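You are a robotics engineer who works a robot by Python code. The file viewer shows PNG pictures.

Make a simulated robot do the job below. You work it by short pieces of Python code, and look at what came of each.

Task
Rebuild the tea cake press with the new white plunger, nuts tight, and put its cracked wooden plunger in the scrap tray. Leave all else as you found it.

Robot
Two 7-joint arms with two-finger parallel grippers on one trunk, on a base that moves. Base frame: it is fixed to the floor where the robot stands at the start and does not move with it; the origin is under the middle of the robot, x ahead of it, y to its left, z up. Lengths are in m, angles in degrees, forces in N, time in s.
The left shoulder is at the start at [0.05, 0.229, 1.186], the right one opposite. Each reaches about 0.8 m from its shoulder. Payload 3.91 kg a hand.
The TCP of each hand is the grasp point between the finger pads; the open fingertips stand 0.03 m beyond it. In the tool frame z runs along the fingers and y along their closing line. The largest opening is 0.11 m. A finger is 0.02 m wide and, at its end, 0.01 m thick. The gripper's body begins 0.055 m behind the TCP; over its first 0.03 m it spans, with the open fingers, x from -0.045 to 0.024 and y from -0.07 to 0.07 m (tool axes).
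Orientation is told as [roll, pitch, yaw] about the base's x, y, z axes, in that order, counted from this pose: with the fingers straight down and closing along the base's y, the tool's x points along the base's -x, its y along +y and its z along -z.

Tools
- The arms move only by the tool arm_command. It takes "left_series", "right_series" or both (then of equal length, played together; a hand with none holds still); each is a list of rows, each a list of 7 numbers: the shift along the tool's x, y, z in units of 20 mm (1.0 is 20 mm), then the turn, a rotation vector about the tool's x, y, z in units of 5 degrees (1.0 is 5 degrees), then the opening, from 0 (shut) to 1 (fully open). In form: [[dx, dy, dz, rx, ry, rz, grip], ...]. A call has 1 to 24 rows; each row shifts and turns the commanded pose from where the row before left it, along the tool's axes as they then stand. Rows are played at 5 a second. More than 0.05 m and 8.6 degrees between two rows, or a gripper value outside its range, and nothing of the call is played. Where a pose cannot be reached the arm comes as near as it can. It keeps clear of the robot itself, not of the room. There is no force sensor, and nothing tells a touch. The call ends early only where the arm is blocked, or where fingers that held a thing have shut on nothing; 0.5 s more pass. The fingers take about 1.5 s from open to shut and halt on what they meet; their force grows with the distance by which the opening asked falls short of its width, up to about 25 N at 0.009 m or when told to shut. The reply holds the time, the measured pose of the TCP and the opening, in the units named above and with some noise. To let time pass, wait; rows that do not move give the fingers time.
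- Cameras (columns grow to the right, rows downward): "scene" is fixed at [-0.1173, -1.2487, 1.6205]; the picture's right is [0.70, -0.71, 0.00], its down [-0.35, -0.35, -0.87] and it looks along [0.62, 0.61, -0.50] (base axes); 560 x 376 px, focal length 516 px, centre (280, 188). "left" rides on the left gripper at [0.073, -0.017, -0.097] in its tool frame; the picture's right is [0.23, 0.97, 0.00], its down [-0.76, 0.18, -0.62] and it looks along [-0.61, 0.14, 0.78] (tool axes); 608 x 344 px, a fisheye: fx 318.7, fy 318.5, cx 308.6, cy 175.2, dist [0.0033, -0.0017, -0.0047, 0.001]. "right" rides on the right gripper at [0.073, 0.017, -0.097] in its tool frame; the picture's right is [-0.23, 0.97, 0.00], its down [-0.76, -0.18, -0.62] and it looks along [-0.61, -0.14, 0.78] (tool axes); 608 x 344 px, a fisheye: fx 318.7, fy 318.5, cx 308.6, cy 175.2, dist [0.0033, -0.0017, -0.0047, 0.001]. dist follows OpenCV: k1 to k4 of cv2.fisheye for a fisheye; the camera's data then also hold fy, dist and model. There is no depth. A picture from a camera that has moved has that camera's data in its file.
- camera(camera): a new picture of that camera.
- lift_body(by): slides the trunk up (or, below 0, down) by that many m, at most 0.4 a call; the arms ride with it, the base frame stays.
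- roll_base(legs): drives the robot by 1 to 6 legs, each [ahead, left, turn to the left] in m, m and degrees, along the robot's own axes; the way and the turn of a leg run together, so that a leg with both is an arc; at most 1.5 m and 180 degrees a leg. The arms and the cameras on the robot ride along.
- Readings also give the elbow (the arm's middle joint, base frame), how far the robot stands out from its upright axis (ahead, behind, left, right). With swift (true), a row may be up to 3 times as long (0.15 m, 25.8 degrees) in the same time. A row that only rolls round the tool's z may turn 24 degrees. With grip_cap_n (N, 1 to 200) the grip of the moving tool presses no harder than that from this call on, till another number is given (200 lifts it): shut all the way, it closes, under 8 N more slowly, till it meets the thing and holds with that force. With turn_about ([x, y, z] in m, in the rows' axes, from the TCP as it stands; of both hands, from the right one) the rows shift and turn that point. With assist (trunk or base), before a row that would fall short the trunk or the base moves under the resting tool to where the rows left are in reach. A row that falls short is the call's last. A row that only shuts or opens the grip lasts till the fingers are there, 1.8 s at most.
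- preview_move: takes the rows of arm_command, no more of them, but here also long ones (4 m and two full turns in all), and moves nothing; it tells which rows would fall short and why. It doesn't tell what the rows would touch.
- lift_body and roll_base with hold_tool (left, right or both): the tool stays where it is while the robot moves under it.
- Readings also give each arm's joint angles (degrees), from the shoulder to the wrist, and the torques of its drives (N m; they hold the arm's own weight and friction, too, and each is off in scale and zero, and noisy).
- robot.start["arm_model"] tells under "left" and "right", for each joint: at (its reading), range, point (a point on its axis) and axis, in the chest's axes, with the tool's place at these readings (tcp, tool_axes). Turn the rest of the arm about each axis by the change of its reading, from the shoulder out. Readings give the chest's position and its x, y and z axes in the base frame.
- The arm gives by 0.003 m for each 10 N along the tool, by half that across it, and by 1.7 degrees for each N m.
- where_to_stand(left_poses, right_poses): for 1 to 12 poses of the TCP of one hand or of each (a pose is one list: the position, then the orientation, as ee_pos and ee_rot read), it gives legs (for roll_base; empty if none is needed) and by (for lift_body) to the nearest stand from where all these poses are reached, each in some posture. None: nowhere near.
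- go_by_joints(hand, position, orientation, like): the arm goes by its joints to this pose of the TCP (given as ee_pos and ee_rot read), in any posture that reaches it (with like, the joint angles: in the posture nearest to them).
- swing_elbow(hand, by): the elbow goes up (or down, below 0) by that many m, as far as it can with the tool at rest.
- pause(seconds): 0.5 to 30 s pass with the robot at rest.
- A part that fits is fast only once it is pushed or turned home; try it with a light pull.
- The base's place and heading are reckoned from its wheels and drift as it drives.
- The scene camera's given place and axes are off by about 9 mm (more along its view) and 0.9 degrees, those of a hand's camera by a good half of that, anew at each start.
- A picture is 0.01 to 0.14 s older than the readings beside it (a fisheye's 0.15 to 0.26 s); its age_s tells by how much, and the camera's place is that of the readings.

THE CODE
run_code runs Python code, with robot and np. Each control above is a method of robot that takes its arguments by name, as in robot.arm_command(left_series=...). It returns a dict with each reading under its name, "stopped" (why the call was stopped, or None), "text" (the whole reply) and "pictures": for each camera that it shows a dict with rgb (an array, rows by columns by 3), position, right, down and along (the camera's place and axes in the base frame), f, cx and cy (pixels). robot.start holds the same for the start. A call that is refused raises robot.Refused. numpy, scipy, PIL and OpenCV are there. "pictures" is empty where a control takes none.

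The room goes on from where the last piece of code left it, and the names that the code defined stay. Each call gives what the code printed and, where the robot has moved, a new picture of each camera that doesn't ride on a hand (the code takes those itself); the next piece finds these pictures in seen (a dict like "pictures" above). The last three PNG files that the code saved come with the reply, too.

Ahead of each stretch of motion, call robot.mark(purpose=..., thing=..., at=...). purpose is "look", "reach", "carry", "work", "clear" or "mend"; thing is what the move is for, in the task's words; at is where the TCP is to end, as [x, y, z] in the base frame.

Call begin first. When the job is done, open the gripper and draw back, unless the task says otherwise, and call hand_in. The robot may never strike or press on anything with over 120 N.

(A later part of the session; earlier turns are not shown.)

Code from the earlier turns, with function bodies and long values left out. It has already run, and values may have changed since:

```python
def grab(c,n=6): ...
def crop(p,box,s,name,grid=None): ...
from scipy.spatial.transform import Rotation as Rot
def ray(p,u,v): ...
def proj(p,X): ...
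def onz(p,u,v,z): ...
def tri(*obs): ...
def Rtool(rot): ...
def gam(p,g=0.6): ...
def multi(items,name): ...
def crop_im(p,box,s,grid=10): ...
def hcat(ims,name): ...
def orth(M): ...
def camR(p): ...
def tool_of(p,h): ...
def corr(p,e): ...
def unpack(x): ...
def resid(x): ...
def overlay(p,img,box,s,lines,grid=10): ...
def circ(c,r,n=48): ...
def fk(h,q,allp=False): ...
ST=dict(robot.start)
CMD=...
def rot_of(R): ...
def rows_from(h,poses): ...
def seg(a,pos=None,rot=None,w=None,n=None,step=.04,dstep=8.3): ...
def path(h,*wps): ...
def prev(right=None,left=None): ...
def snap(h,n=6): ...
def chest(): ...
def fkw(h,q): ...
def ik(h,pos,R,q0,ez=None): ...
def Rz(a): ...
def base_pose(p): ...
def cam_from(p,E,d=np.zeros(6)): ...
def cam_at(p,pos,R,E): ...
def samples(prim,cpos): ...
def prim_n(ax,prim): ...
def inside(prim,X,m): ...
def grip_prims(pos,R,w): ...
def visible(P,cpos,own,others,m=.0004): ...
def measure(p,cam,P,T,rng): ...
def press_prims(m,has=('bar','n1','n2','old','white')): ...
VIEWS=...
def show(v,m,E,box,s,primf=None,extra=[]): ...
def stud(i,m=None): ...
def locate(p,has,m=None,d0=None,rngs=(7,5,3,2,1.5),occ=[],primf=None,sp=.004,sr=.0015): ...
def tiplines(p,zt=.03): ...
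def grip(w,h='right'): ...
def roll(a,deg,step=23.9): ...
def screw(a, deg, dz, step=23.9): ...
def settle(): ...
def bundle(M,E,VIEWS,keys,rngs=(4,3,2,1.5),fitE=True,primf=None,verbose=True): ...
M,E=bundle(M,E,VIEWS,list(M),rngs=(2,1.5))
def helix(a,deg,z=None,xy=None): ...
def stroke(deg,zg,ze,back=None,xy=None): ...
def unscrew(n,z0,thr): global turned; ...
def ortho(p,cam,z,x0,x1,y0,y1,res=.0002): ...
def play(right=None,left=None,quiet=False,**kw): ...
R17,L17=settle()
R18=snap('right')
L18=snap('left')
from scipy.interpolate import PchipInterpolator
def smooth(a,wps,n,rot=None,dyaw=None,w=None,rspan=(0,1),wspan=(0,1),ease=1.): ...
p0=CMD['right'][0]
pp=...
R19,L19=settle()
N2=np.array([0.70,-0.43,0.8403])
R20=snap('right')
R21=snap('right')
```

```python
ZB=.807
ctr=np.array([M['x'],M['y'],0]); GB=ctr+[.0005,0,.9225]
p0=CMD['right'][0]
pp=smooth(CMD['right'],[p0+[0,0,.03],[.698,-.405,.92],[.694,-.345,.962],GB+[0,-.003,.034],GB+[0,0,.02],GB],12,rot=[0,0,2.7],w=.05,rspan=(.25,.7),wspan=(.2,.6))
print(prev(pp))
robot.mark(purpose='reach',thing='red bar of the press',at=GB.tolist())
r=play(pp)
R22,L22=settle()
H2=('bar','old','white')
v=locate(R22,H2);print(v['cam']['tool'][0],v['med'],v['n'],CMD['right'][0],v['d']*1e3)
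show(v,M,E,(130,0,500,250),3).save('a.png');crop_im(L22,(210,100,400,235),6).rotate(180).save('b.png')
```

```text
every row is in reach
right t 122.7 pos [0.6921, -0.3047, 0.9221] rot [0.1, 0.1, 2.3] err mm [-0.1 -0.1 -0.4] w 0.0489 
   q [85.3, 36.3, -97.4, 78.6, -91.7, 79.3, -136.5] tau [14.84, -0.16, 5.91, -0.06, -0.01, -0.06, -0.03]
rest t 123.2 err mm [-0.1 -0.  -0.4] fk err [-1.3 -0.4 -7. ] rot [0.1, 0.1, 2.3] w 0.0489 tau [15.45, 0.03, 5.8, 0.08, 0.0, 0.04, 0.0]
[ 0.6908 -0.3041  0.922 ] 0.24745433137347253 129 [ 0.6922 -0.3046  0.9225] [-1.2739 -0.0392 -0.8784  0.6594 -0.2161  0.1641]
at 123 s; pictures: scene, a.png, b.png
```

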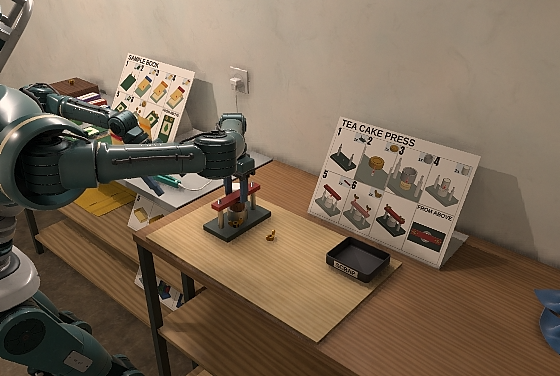

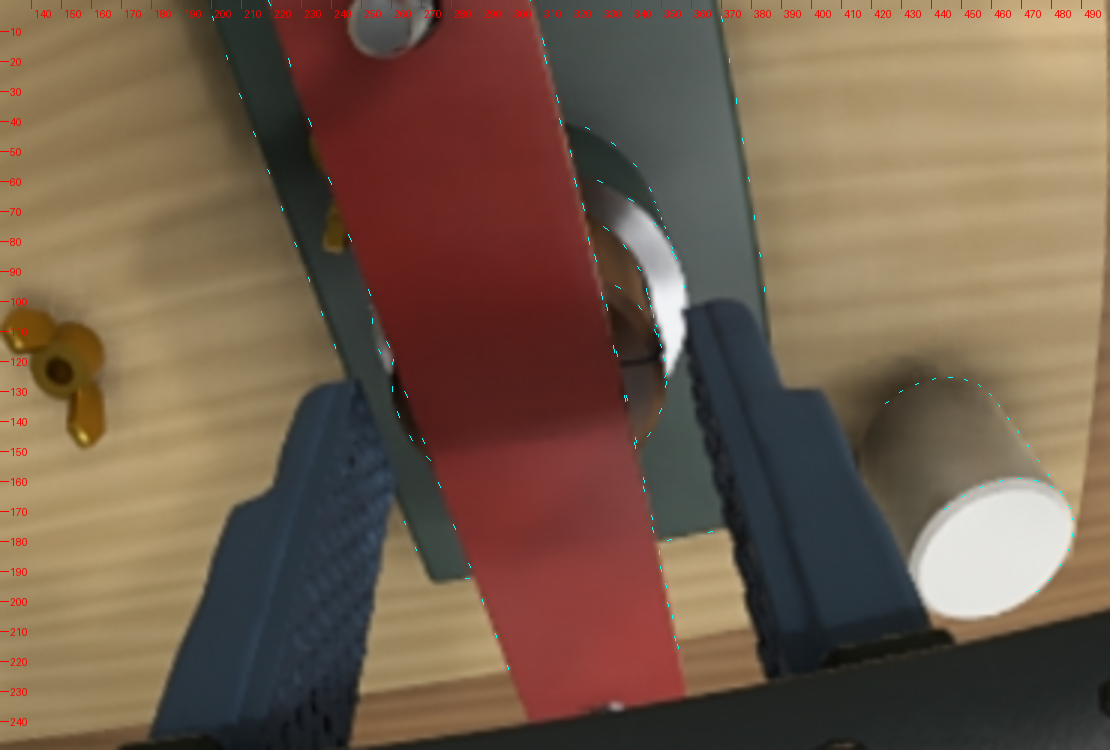

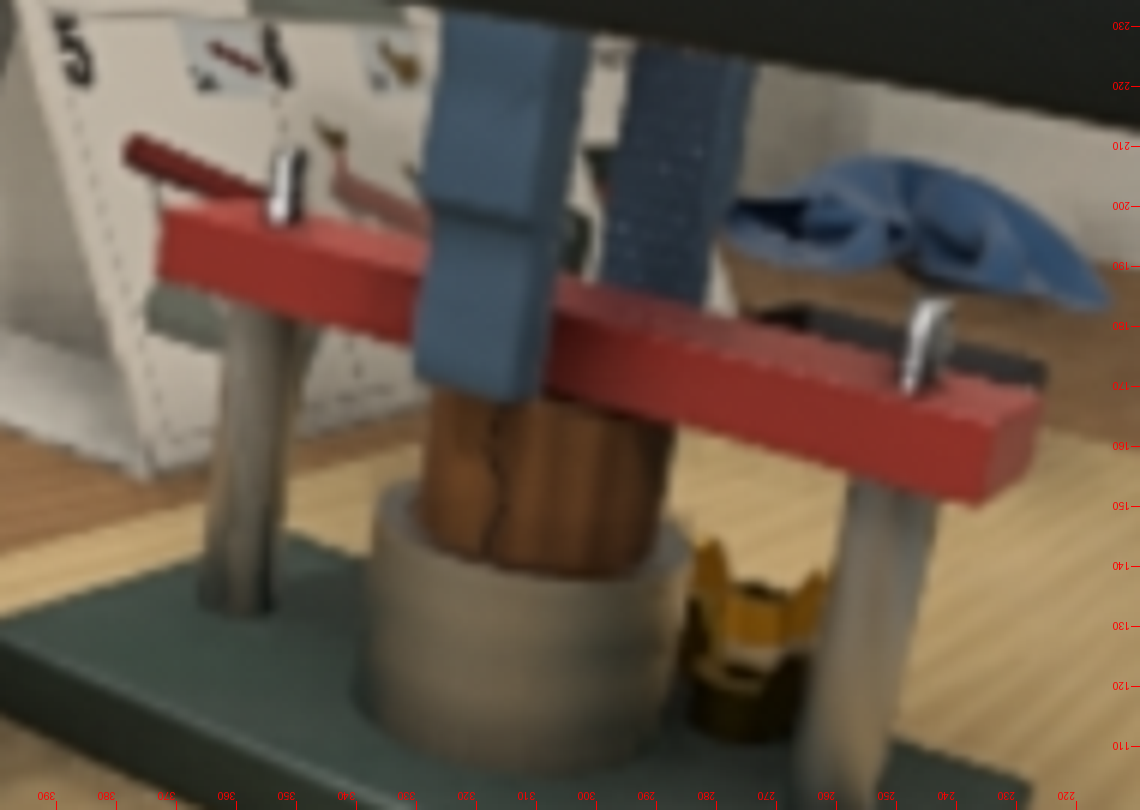

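```python
GB=CMD['right'][0]+[.0008,-.0004,.001]
r=play(path('right',dict(pos=GB,rot=[0,0,2.9],w=.042,n=2),dict(w=0,n=1)))
R23=snap('right');BARPOSE=(CMD['right'][0].copy(),CMD['right'][1].copy())
BB=np.array([.62,-.52,GB[2]-(M['z']+M['ph'])+ZB])
robot.mark(purpose='carry',thing='red bar of the press',at=BB.tolist())
r=play(path('right',dict(pos=GB+[0,0,.006],n=3)))
R24=snap('right');L24=snap('left')
hcat([crop_im(R23,(200,0,400,245),3),crop_im(R24,(200,0,400,245),3)],'a.png');crop_im(L24,(210,45,410,235),5).rotate(180).save('b.png')
```

```text
right t 124.5 pos [0.6929, -0.3035, 0.9231] rot [0.0, 0.0, 2.7] err mm [-0.1  1.5 -0.4] w 0.0297 
   q [85.4, 36.1, -97.3, 78.3, -91.5, 79.6, -137.1] tau [15.38, 0.48, 5.81, -0.12, 0.02, -0.06, -0.02]
right t 125.4 pos [0.6948, -0.3054, 0.9293] rot [0.1, 0.1, 2.7] err mm [ 1.8 -0.4 -0.2] w 0.0297 
   q [85.8, 36.3, -97.1, 78.6, -91.3, 80.0, -137.0] tau [16.79, 0.68, 6.63, 0.33, 0.01, 0.11, 0.04]
at 125 s; pictures: scene, a.png, b.png
```

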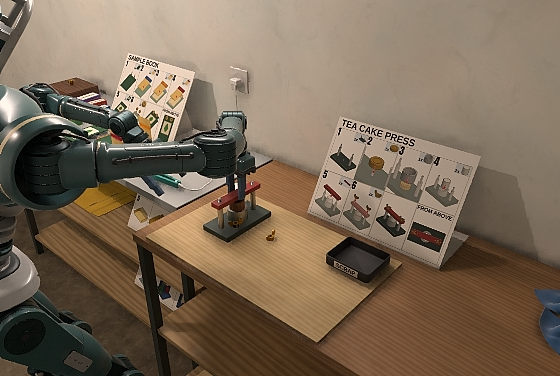

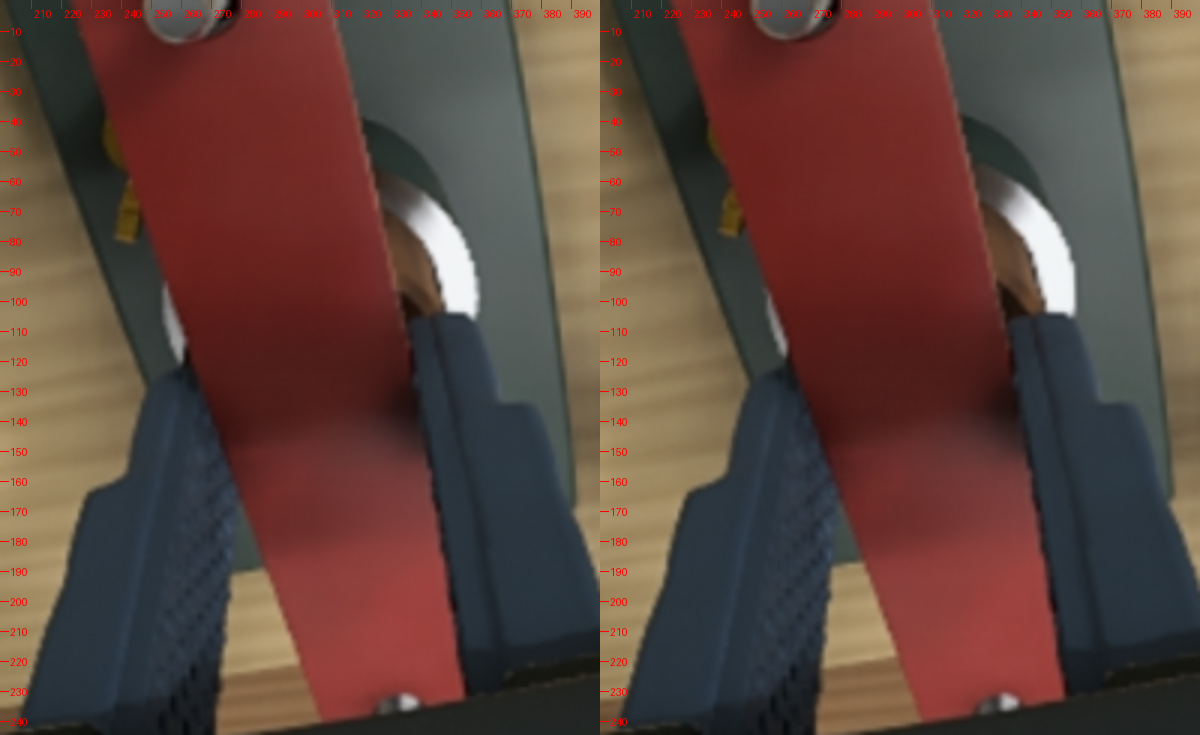

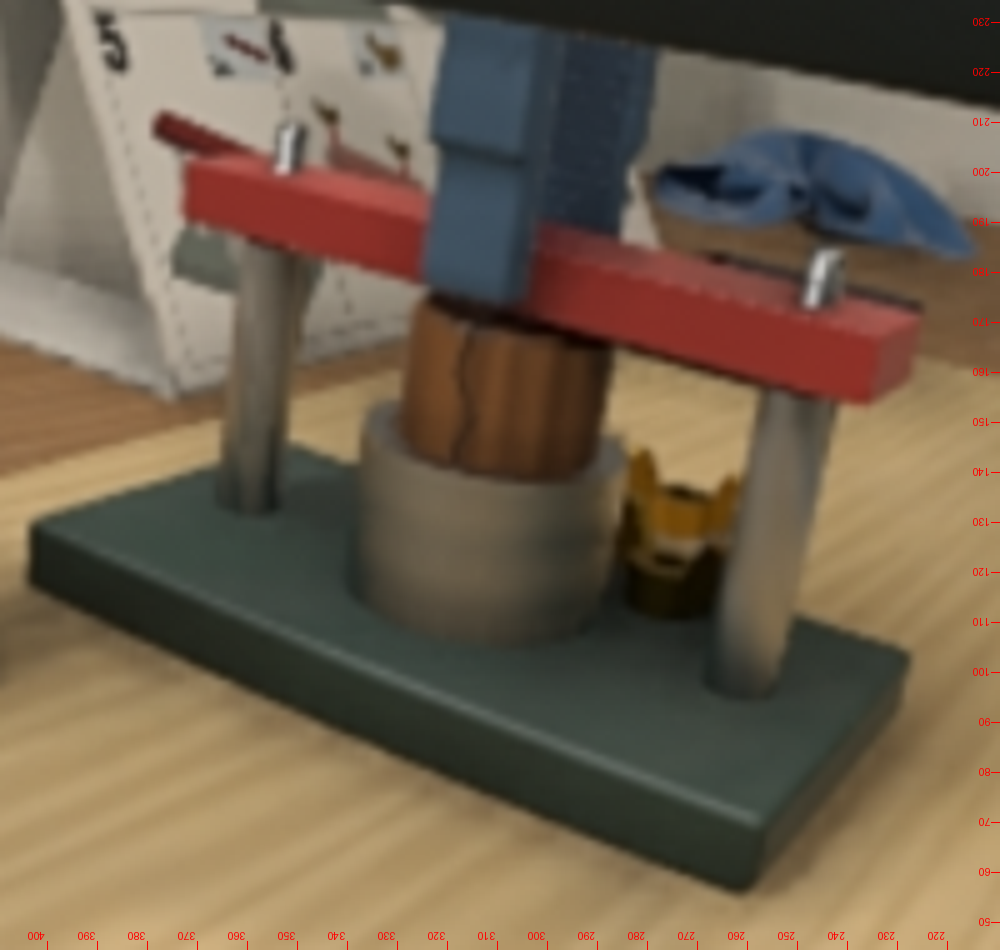

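```python
pp=path('right',dict(pos=GB+[0,0,.034],n=7))
p0=pp[-1][0]
pp+=smooth(pp[-1],[p0+[-.001,-.005,.006],[.675,-.37,.962],[.635,-.48,.915],BB+[0,.002,.03],BB],15)
print(prev(pp))
r=play(pp)
R25,L25=settle()
hcat([crop_im(R24,(200,0,400,245),3),crop_im(R25,(200,0,400,245),3)],'a.png');crop_im(L25,(160,45,460,235),4).rotate(180).save('b.png')
```

```text
every row is in reach
right t 130.1 pos [0.619, -0.5197, 0.8409] rot [0.0, 0.0, 2.7] err mm [-1.   0.3  0.9] w 0.0297 
   q [77.5, 65.1, -102.3, 84.9, -93.5, 66.1, -158.4] tau [10.61, 2.03, 5.61, 0.25, -0.15, -0.28, 0.03]
rest t 130.6 err mm [-0.9  0.4  0.9] fk err [-2.   0.4 -3.4] rot [0.0, 0.0, 2.7] w 0.0297 tau [11.03, 1.85, 5.24, 0.2, 0.01, 0.12, 0.02]
at 131 s; pictures: scene, a.png, b.png
```

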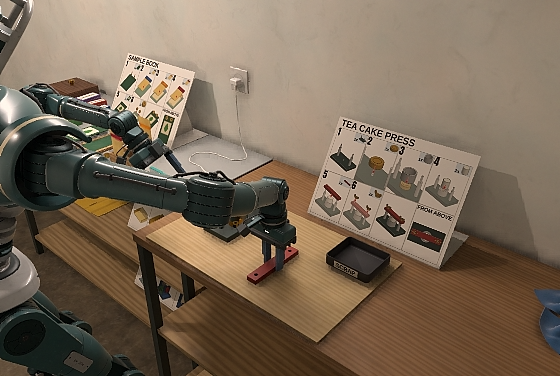

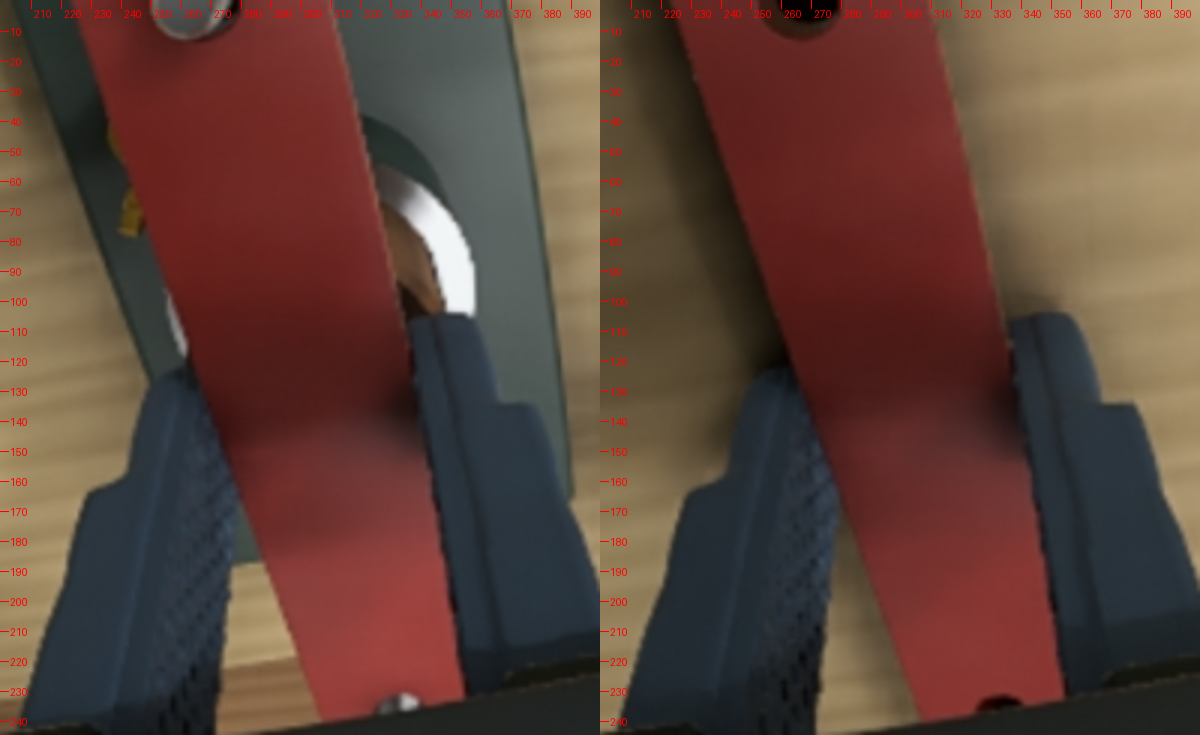

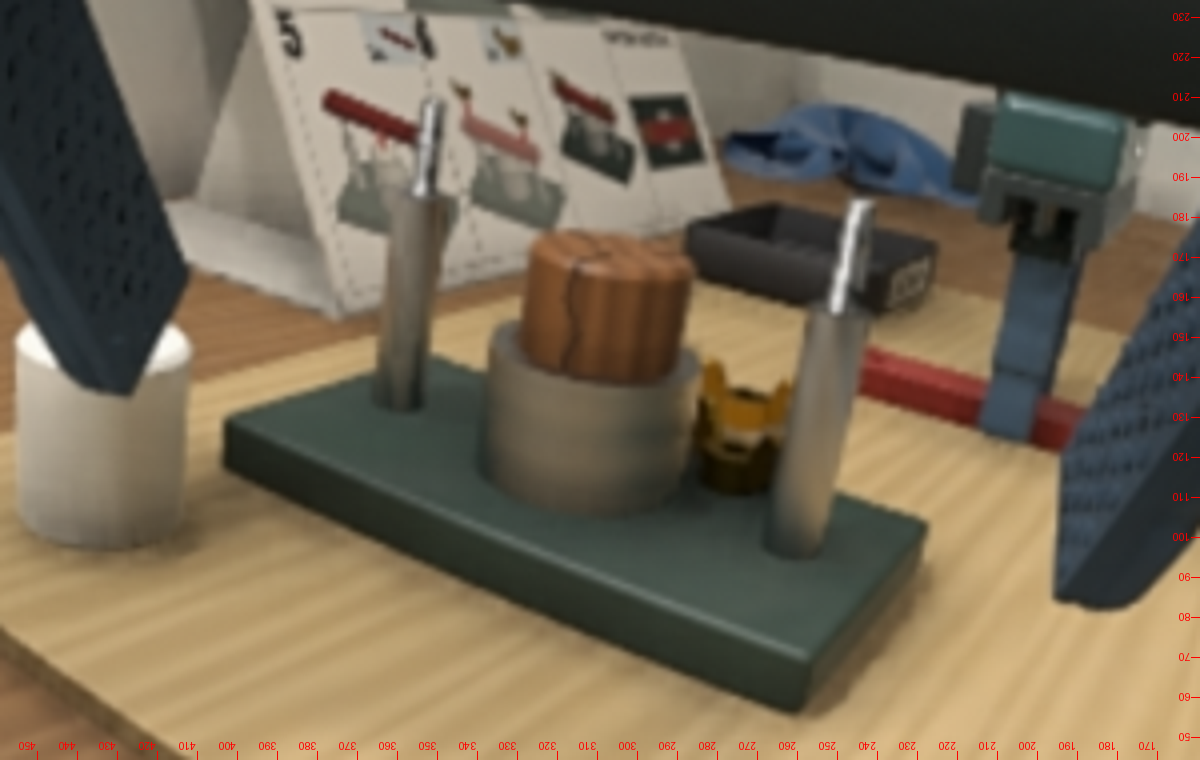

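```python
BBPOSE=(CMD['right'][0].copy(),CMD['right'][1].copy())
c1=VIEWS['R1']['cam']; vl=locate(L25,('old','white'),sr=.004); cl=vl['cam']
print('far-left',tri((c1,263,241),(cl,288.5,178)),'near-left',tri((c1,247,197),(cl,238,164)),'far-right',onz(c1,203,247,.838))
def grasp_pose(pt,rot,dz): R=Rtool(rot); return np.array(pt)-R[:,2]*dz,R
GP,RP=grasp_pose([M['x']+.0012,M['y']-.0004,.8808],[0,-22,2.7],.018)
TP,RT=grasp_pose([.762,-.657,.8505],[0,-22,-33],.018)
a=(CMD['right'][0],CMD['right'][1],.05/.11);p0=a[0]
pp=smooth(a,[p0+[0,0,.025],[.635,-.48,.915],[.675,-.36,.96],GP+[0,-.004,.05],GP+[0,0,.03],GP],15,rot=RP,w=.066,rspan=(.2,.75),wspan=(.2,.6))
t=pp[-1:]+seg(pp[-1],GP+[0,0,.04],n=1);t+=seg(t[-1],TP+[0,0,.06],RT,n=3);t+=seg(t[-1],TP,n=1)
print(prev(pp+t[1:]))
robot.mark(purpose='clear',thing='red bar of the press',at=(p0+[0,0,.025]).tolist())
r=play([a]);R26=snap('right')
robot.mark(purpose='reach',thing='cracked wooden plunger',at=GP.tolist())
r=play(pp)
R27,L27=settle()
v=locate(R27,('old','white'));VIEWS['R27']=v;tp,tR=v['cam']['tool'];print(tp+tR[:,2]*.018,v['med'],v['n'],tp-CMD['right'][0],M['x'],M['y'])
show(v,M,E,(130,0,500,250),3).save('a.png');crop_im(L27,(210,100,400,235),6).rotate(180).save('b.png')
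```

```text
far-left (array([ 0.8254, -0.6017,  0.8344]), [array([-0.4, -1.3]), array([0.7, 1. ])]) near-left (array([ 0.7126, -0.5964,  0.8366]), [array([-0.7, -2.9]), array([1.5, 1.9])]) far-right [ 0.8264 -0.7208  0.838 ]
every row is in reach
right t 131.4 pos [0.6187, -0.5196, 0.8396] rot [0.0, 0.0, 2.7] err mm [-1.3  0.4 -0.4] w 0.0506 
   q [77.4, 65.0, -102.3, 84.9, -93.5, 66.0, -158.4] tau [11.01, 2.15, 5.52, 0.21, -0.03, 0.02, 0.0]
right t 134.9 pos [0.685, -0.3058, 0.8983] rot [-0.1, -21.8, 2.4] err mm [-1.1 -0.5  0.8] w 0.066 
   q [82.1, 45.1, -100.2, 98.1, -117.8, 64.0, -117.7] tau [13.5, 0.92, 6.1, 0.85, -0.39, -0.22, 0.03]
rest t 135.4 err mm [-1.2 -0.4  0.6] fk err [-0.7 -0.6 -2.7] rot [-0.1, -21.8, 2.4] w 0.066 tau [13.57, 0.54, 6.13, 0.6, -0.31, -0.15, -0.01]
[ 0.6915 -0.3049  0.881 ] 0.487718012192383 155 [-0.0013  0.0002  0.0002] 0.6916718760241558 -0.30456968012295305
at 135 s; pictures: scene, a.png, b.png
```

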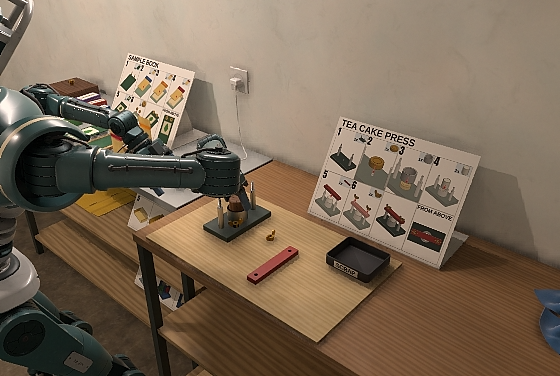

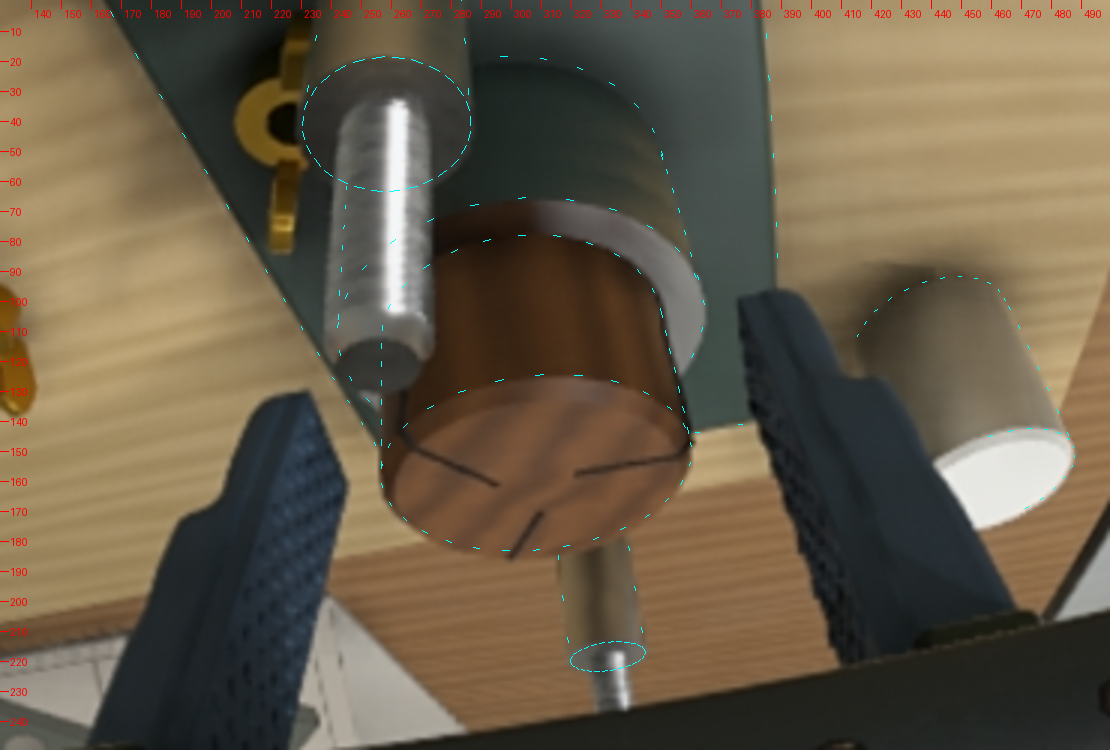

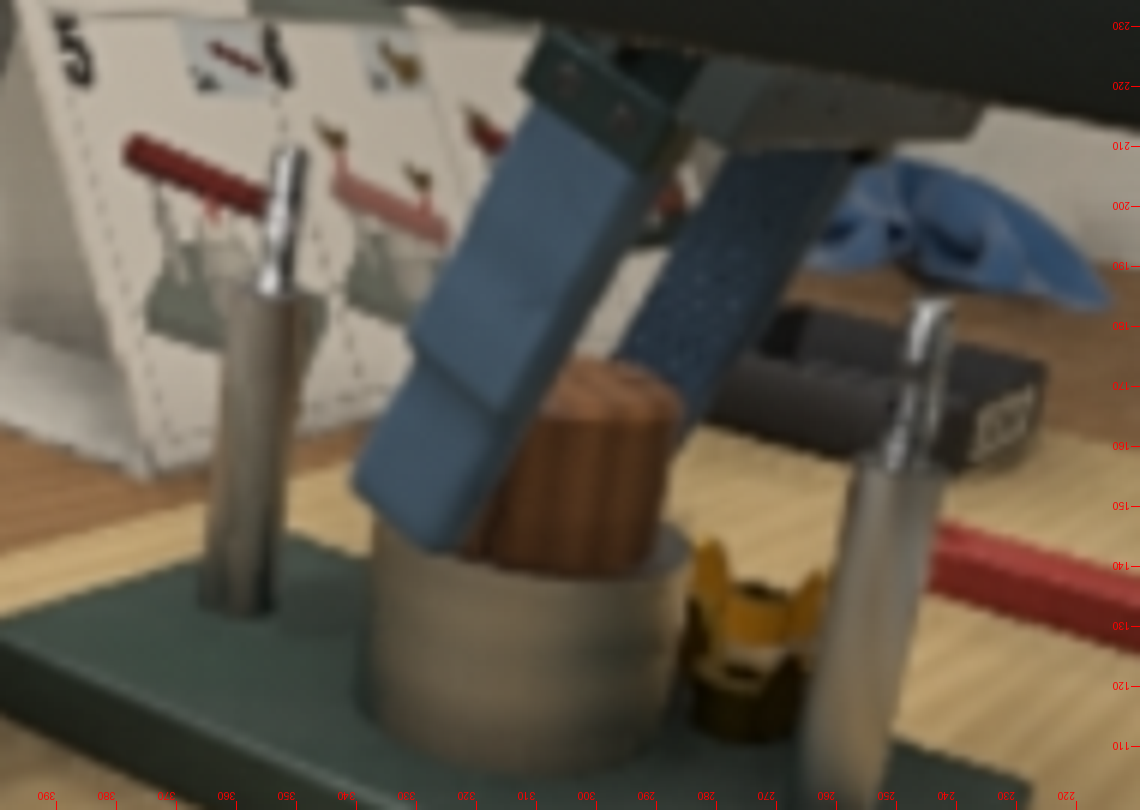

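```python
r=play(grip(0))
R28=snap('right')
robot.mark(purpose='carry',thing='cracked wooden plunger',at=TP.tolist())
r=play(path('right',dict(pos=GP+[0,0,.008],n=4)))
R29=snap('right');L29=snap('left')
hcat([crop_im(R28,(200,0,400,245),3),crop_im(R29,(200,0,400,245),3)],'a.png');hcat([crop_im(L27,(210,45,410,235),3.3).rotate(180),crop_im(L29,(210,45,410,235),3.3).rotate(180)],'b.png')
```

```text
right t 136.5 pos [0.6849, -0.3057, 0.8981] rot [-0.1, -21.8, 2.4] err mm [-1.2 -0.4  0.6] w 0.0433 
   q [82.1, 45.1, -100.2, 98.2, -117.9, 63.9, -117.7] tau [13.56, 0.6, 6.14, 0.75, -0.29, -0.17, -0.01]
right t 137.7 pos [0.6858, -0.3062, 0.9064] rot [-0.1, -21.8, 2.4] err mm [-0.3 -0.9  0.9] w 0.0433 
   q [82.9, 45.4, -99.7, 98.7, -117.2, 64.8, -118.0] tau [14.03, 0.82, 6.31, 0.71, -0.3, -0.15, -0.04]
at 138 s; pictures: scene, a.png, b.png
```

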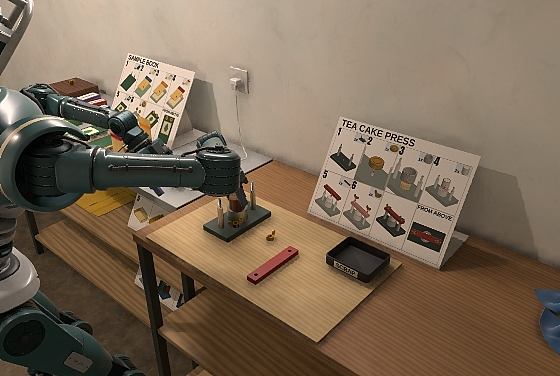

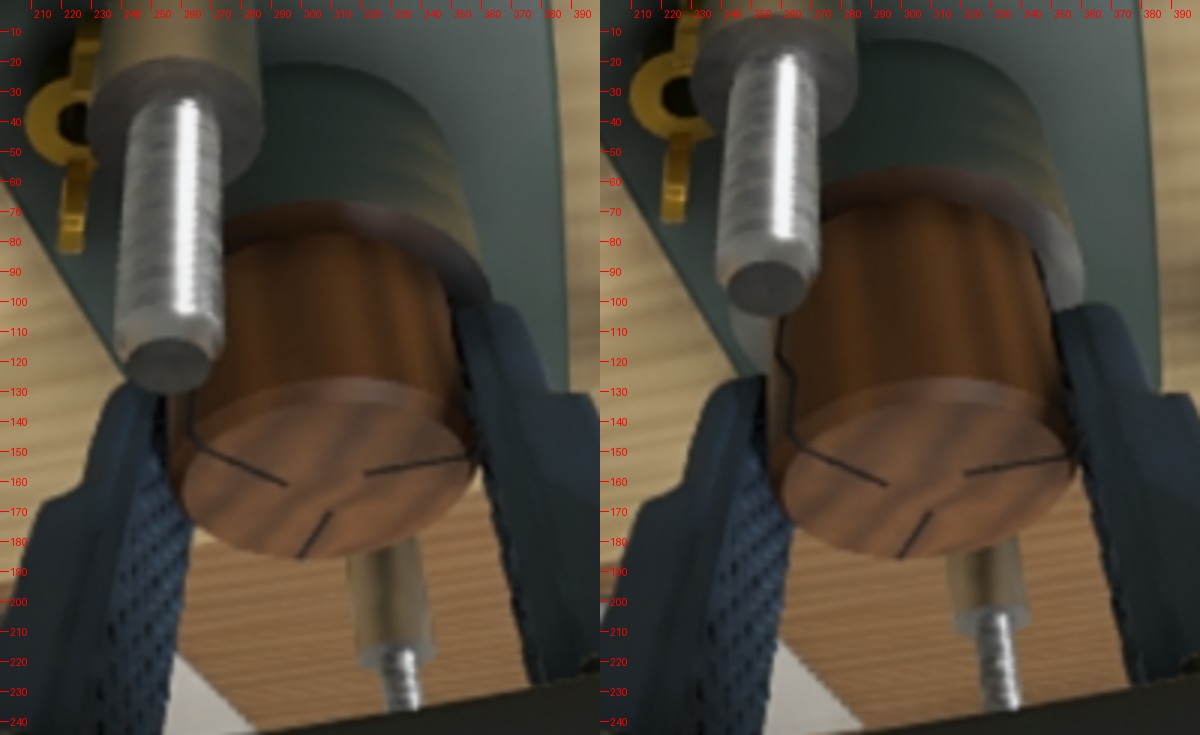

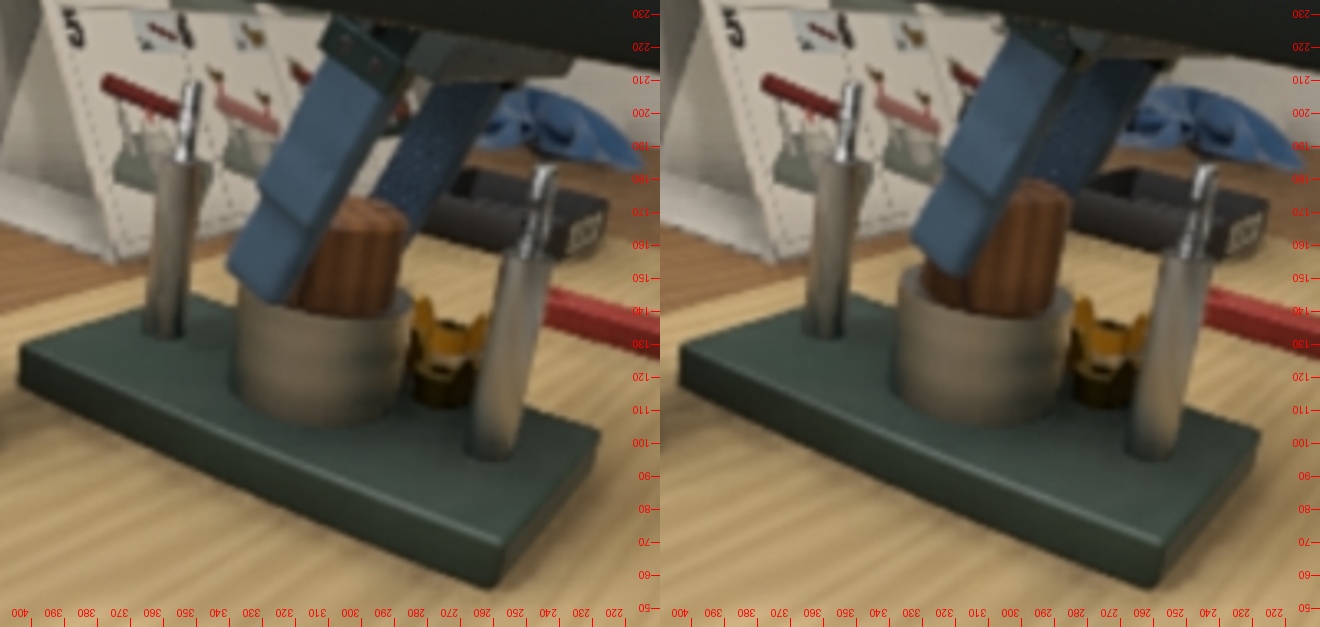

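```python
pp=path('right',dict(pos=GP+[0,0,.032],n=5))
p0=pp[-1][0]
pp+=smooth(pp[-1],[p0+[0,-.004,.008],[.69,-.38,.955],[.735,-.58,.94],TP+[-.001,.006,.048],TP+[0,0,.03],TP+[0,0,.003]],18,rot=RT,rspan=(.3,.75))
print(prev(pp))
r=play(pp)
def touch(step,n,drop=1.0):
    t0=ST['right_joint torques'];t0=t0[0]+t0[2]
    for i in range(n):
        r=play(path('right',dict(pos=CMD['right'][0]-[0,0,step],n=1)),quiet=True);t=r['right_joint torques']
        print('z',round(CMD['right'][0][2],4),r['right_ee_pos'][2],round(t[0]+t[2]-t0,2))
        if t[0]+t[2]<t0-drop or r['stopped']: break
R30=snap('right');L30=snap('left')
crop_im(R30,(130,0,500,250),3).save('a.png');crop_im(L30,(160,45,460,235),4).rotate(180).save('b.png')
```

```text
every row is in reach
right t 142.8 pos [0.7539, -0.6531, 0.87] rot [0.0, -22.2, -32.9] err mm [-2.4  0.2 -0.2] w 0.0433 
   q [75.4, 53.2, -95.1, 46.7, -98.1, 52.9, -144.7] tau [13.9, 2.28, 4.2, -0.98, -0.22, -0.44, 0.01]
at 143 s; pictures: scene, a.png, b.png
```

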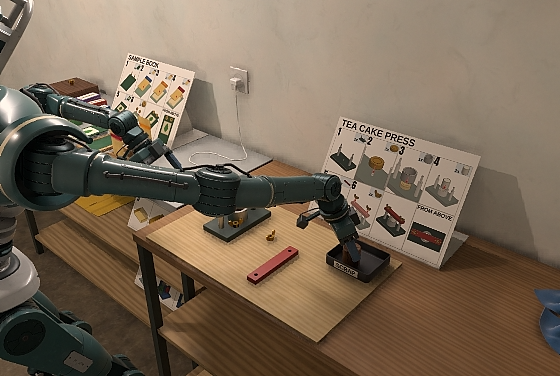

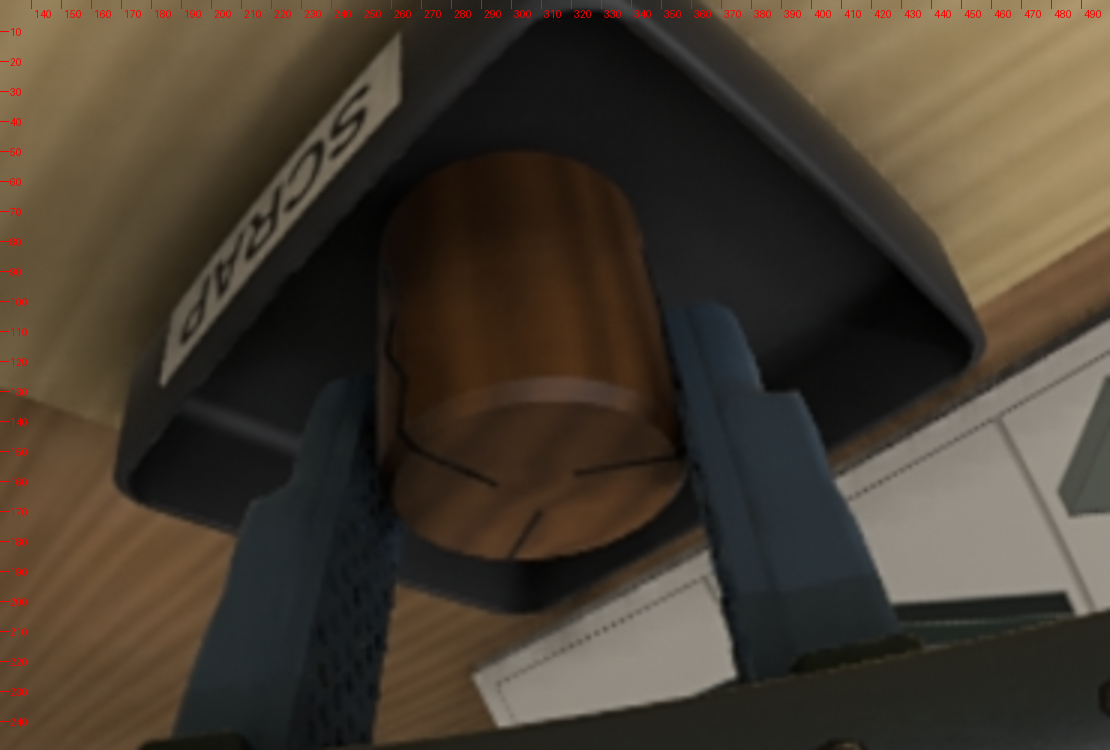

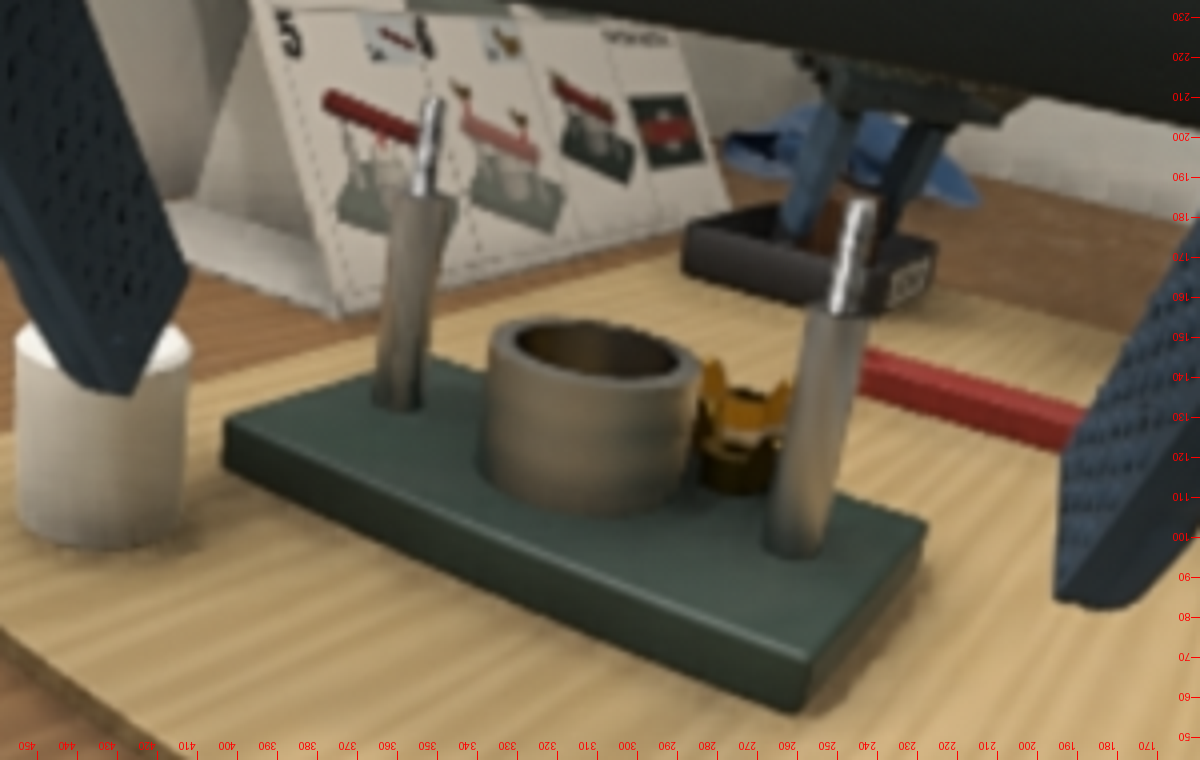

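```python
touch(.002,3,1.2)
p0=CMD['right'][0]
robot.mark(purpose='clear',thing='cracked wooden plunger',at=(p0+[0,0,.04]).tolist())
r=play(grip(.062)); R31=snap('right')
WP,RW=grasp_pose([M['wx']+.0015,M['wy'],ZB+.0415],[0,-22,2.7],.018)
pp=smooth(CMD['right'],[p0+[-.002,.001,.03],[.735,-.6,.935],[.70,-.40,.955]],10,rot=RW,w=.07,rspan=(.3,1),wspan=(.3,1),ease=.6)
r=play(pp[:2],quiet=True) if False else None
robot.mark(purpose='reach',thing='new white plunger',at=WP.tolist())
r=play(pp)
R32,L32=settle()
v=locate(R32,('white',));VIEWS['R32']=v;print(v['med'],v['n'],v['cam']['tool'][0]-CMD['right'][0])
hcat([crop_im(R31,(200,0,400,245),2.5),show(v,M,E,(330,0,608,200),3)],'a.png')
```

```text
z 0.8682 0.8689 -1.46
right t 144.2 pos [0.7543, -0.6535, 0.8687] rot [-0.1, -22.3, -33.0] err mm [-2.  -0.2  0.5] w 0.062 
   q [75.2, 53.0, -95.1, 46.4, -98.0, 52.6, -144.7] tau [13.93, 2.92, 4.14, -0.55, -0.21, -0.31, 0.01]
right t 146.8 pos [0.6976, -0.3994, 0.9558] rot [-0.2, -22.2, 2.3] err mm [-2.4  0.6  0.8] w 0.071 
   q [87.6, 57.9, -97.6, 98.1, -108.7, 64.6, -133.8] tau [12.06, 0.6, 6.43, -0.06, -0.2, -0.35, 0.01]
rest t 147.3 err mm [-3.2  0.4  0.8] fk err [-3.3  0.1 -5.8] rot [-0.1, -22.1, 2.8] w 0.071 tau [13.14, 0.82, 6.5, 0.22, -0.21, -0.17, -0.01]
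0.46716405626428076 151 [-0.0051  0.0007  0.0016]
at 147 s; pictures: scene, a.png
```

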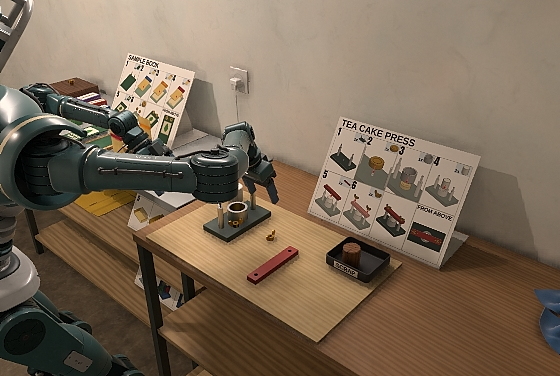

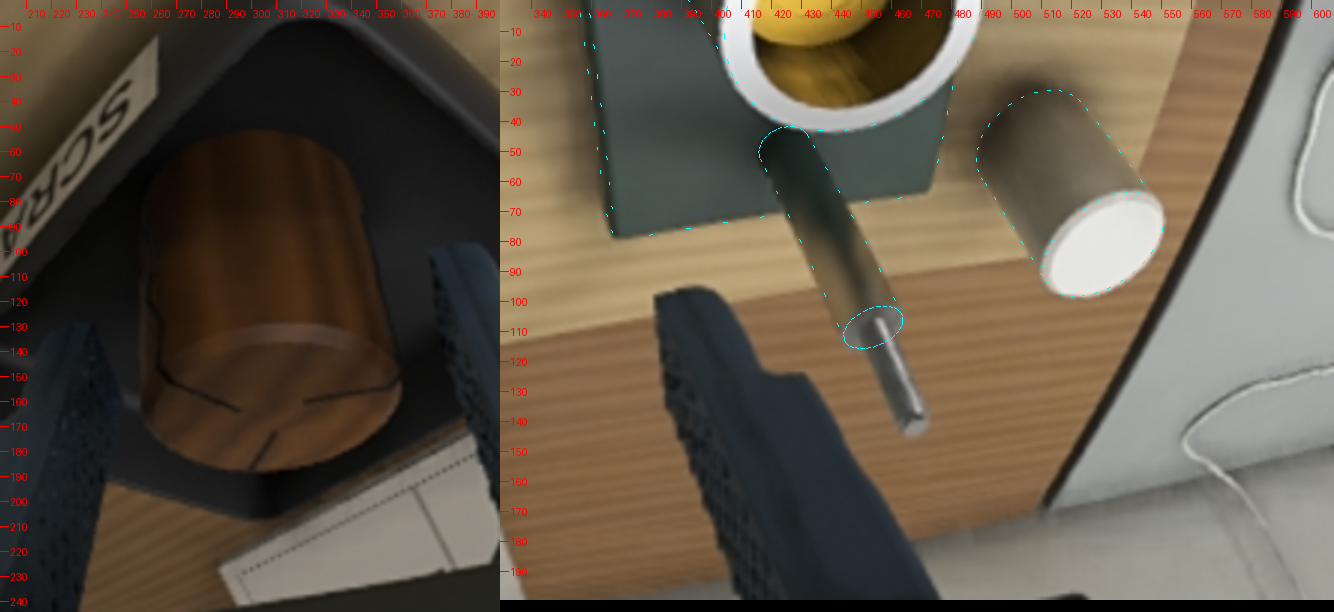

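```python
pp=smooth(CMD['right'],[[.718,-.345,.968],[.745,-.26,.962],WP+[-.003,-.006,.065],WP+[0,0,.035],WP],12,w=.068,ease=.8)
print(prev(pp))
r=play(pp)
R33,L33=settle()
def wprims(m,v,cam):
    o=press_prims(m,v['has']); R=Rz(m['yaw']); c=np.array([m['x'],m['y'],m['z']])
    for k,sg in(('s1',-1),('s2',1)): o[k]=('cyl',c+R@[sg*m['ps'],0,m['ph']],R,(m['tr'],m['th']))
    if 'old' not in v['has']: o['bore']=('circ',c+[0,0,m['sh']],R,(m['ir'],0))
    if 'white' in v['has']: o['white']=('cyl',np.array([m['wx'],m['wy'],m['wz']]),R,(m['r'],m['wh']))
    return o
M.update(tr=.0034,th=.026,ir=.0228,wz=.8095)
VIEWS['R33']=locate(R33,('white',),primf=wprims,sr=.003)
VIEWS['L32']=locate(L32,('white',),primf=wprims,sr=.004)
VIEWS['R32']['loose']=2
M,E=bundle(M,E,VIEWS,list(M),rngs=(2,1.5),primf=wprims)
v=VIEWS['R33'];tp,tR=v['cam']['tool'];print(tp+tR[:,2]*.018,tp-CMD['right'][0],rot_of(tR))
show(v,M,E,(30,0,430,250),3,primf=wprims).save('a.png');show(VIEWS['L32'],M,E,(210,45,460,225),5,primf=wprims).rotate(180).save('b.png')
```

```text
every row is in reach
right t 150.1 pos [0.7677, -0.2053, 0.8658] rot [-0.1, -22.2, 2.7] err mm [-0.5  0.3  0.6] w 0.0683 
   q [79.3, 20.1, -99.0, 66.8, -113.4, 60.8, -124.1] tau [16.46, -0.13, 5.32, 0.65, -0.37, -0.24, 0.06]
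rest t 150.6 err mm [-0.8  0.5  0.7] fk err [-1.7  0.3  4.5] rot [-0.1, -22.2, 2.7] w 0.0683 tau [16.98, 0.5, 5.34, 0.37, -0.27, -0.18, 0.0]
R1 125 med px 0.24 [ 0.2  0.3  0.2  0.5 -0.8 -0.5]
R2 215 med px 0.14 [ 0.8  0.  -0.9 -4.1 -0.1  3.4]
R3 141 med px 0.17 [ 0.3 -0.4 -0.3  0.1 -1.   1.9]
L1 228 med px 0.2 [-0.5 -0.2  0.3 -0.3  0.1 -0.7]
L2 401 med px 0.26 [ 0.6  2.4  1.7  8.4  9.2 18.2]
R4 113 med px 0.15 [-0.3  1.1  2.6  0.6 -0.3 -3.9]
R8 123 med px 0.25 [ 0.   0.5 -0.1  1.3 -0.7 -1.5]
L8 351 med px 0.26 [ 0.1  0.  -0.   0.2 -0.6  0.1]
R15 225 med px 0.22 [ 0.7  0.2  0.   0.2 -0.2 -1.1]
R27 211 med px 0.27 [ 0.1 -0.2 -0.3  0.8  1.   1.4]
R32 212 med px 0.24 [-0.9  0.8  0.9 -3.8 -2.1 -2.3]
R33 156 med px 0.22 [-1.5 -0.4  0.3 -0.1  1.1 -0.2]
L32 365 med px 0.31 [ 0.8 -0.2 -0.5  0.3  0.1  0.3]
{'x': (0.692, 0.3), 'y': (-0.3045, 0.2), 'z': (0.8258, 0.4), 'yaw': (2.6292, 0.1), 'bL': (0.1769, 0.3), 'bW': (0.0983, 0.2), 'bH': (0.0161, 0.2), 'ps': (0.0638, 0.1), 'pr': (0.0077, 0.0), 'ph': (0.0652, 0.2), 'sr': (0.0289, 0.1), 'sh': (0.0365, 0.1), 'rL': (0.163, 0.3), 'rW': (0.0298, 0.1), 'rH': (0.0135, 0.1), 'r': (0.0221, 0.1), 'oh': (0.0623, 0.2), 'hr': (0.0089, 0.0), 'hh': (0.0113, 0.2), 'wx': (0.7741, 0.4), 'wy': (-0.2053, 0.3), 'wh': (0.0463, 0.2), 'tr': (0.0034, 0.0), 'th': (0.0263, 0.1), 'ir': (0.0226, 0.1), 'wz': (0.8099, 0.5)}
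{'scene': array([ 1.7, -6.1,  1.3,  4.3, 14. ,  7.1]), 'left': array([-1.9,  3. ,  0.9,  3.5,  2.7, -8.1]), 'right': array([-0.1,  1. , -1.6,  5.1,  5.9,  5.9])} [0.4 0.3 0.4 1.7 2.  1.4 0.3 0.2 0.3 1.2 1.4 1.3]
[ 0.7726 -0.2051  0.8496] [-0.0024  0.0003  0.0011] [ -0.1251 -22.171    2.7179]
at 151 s; pictures: scene, a.png, b.png
```

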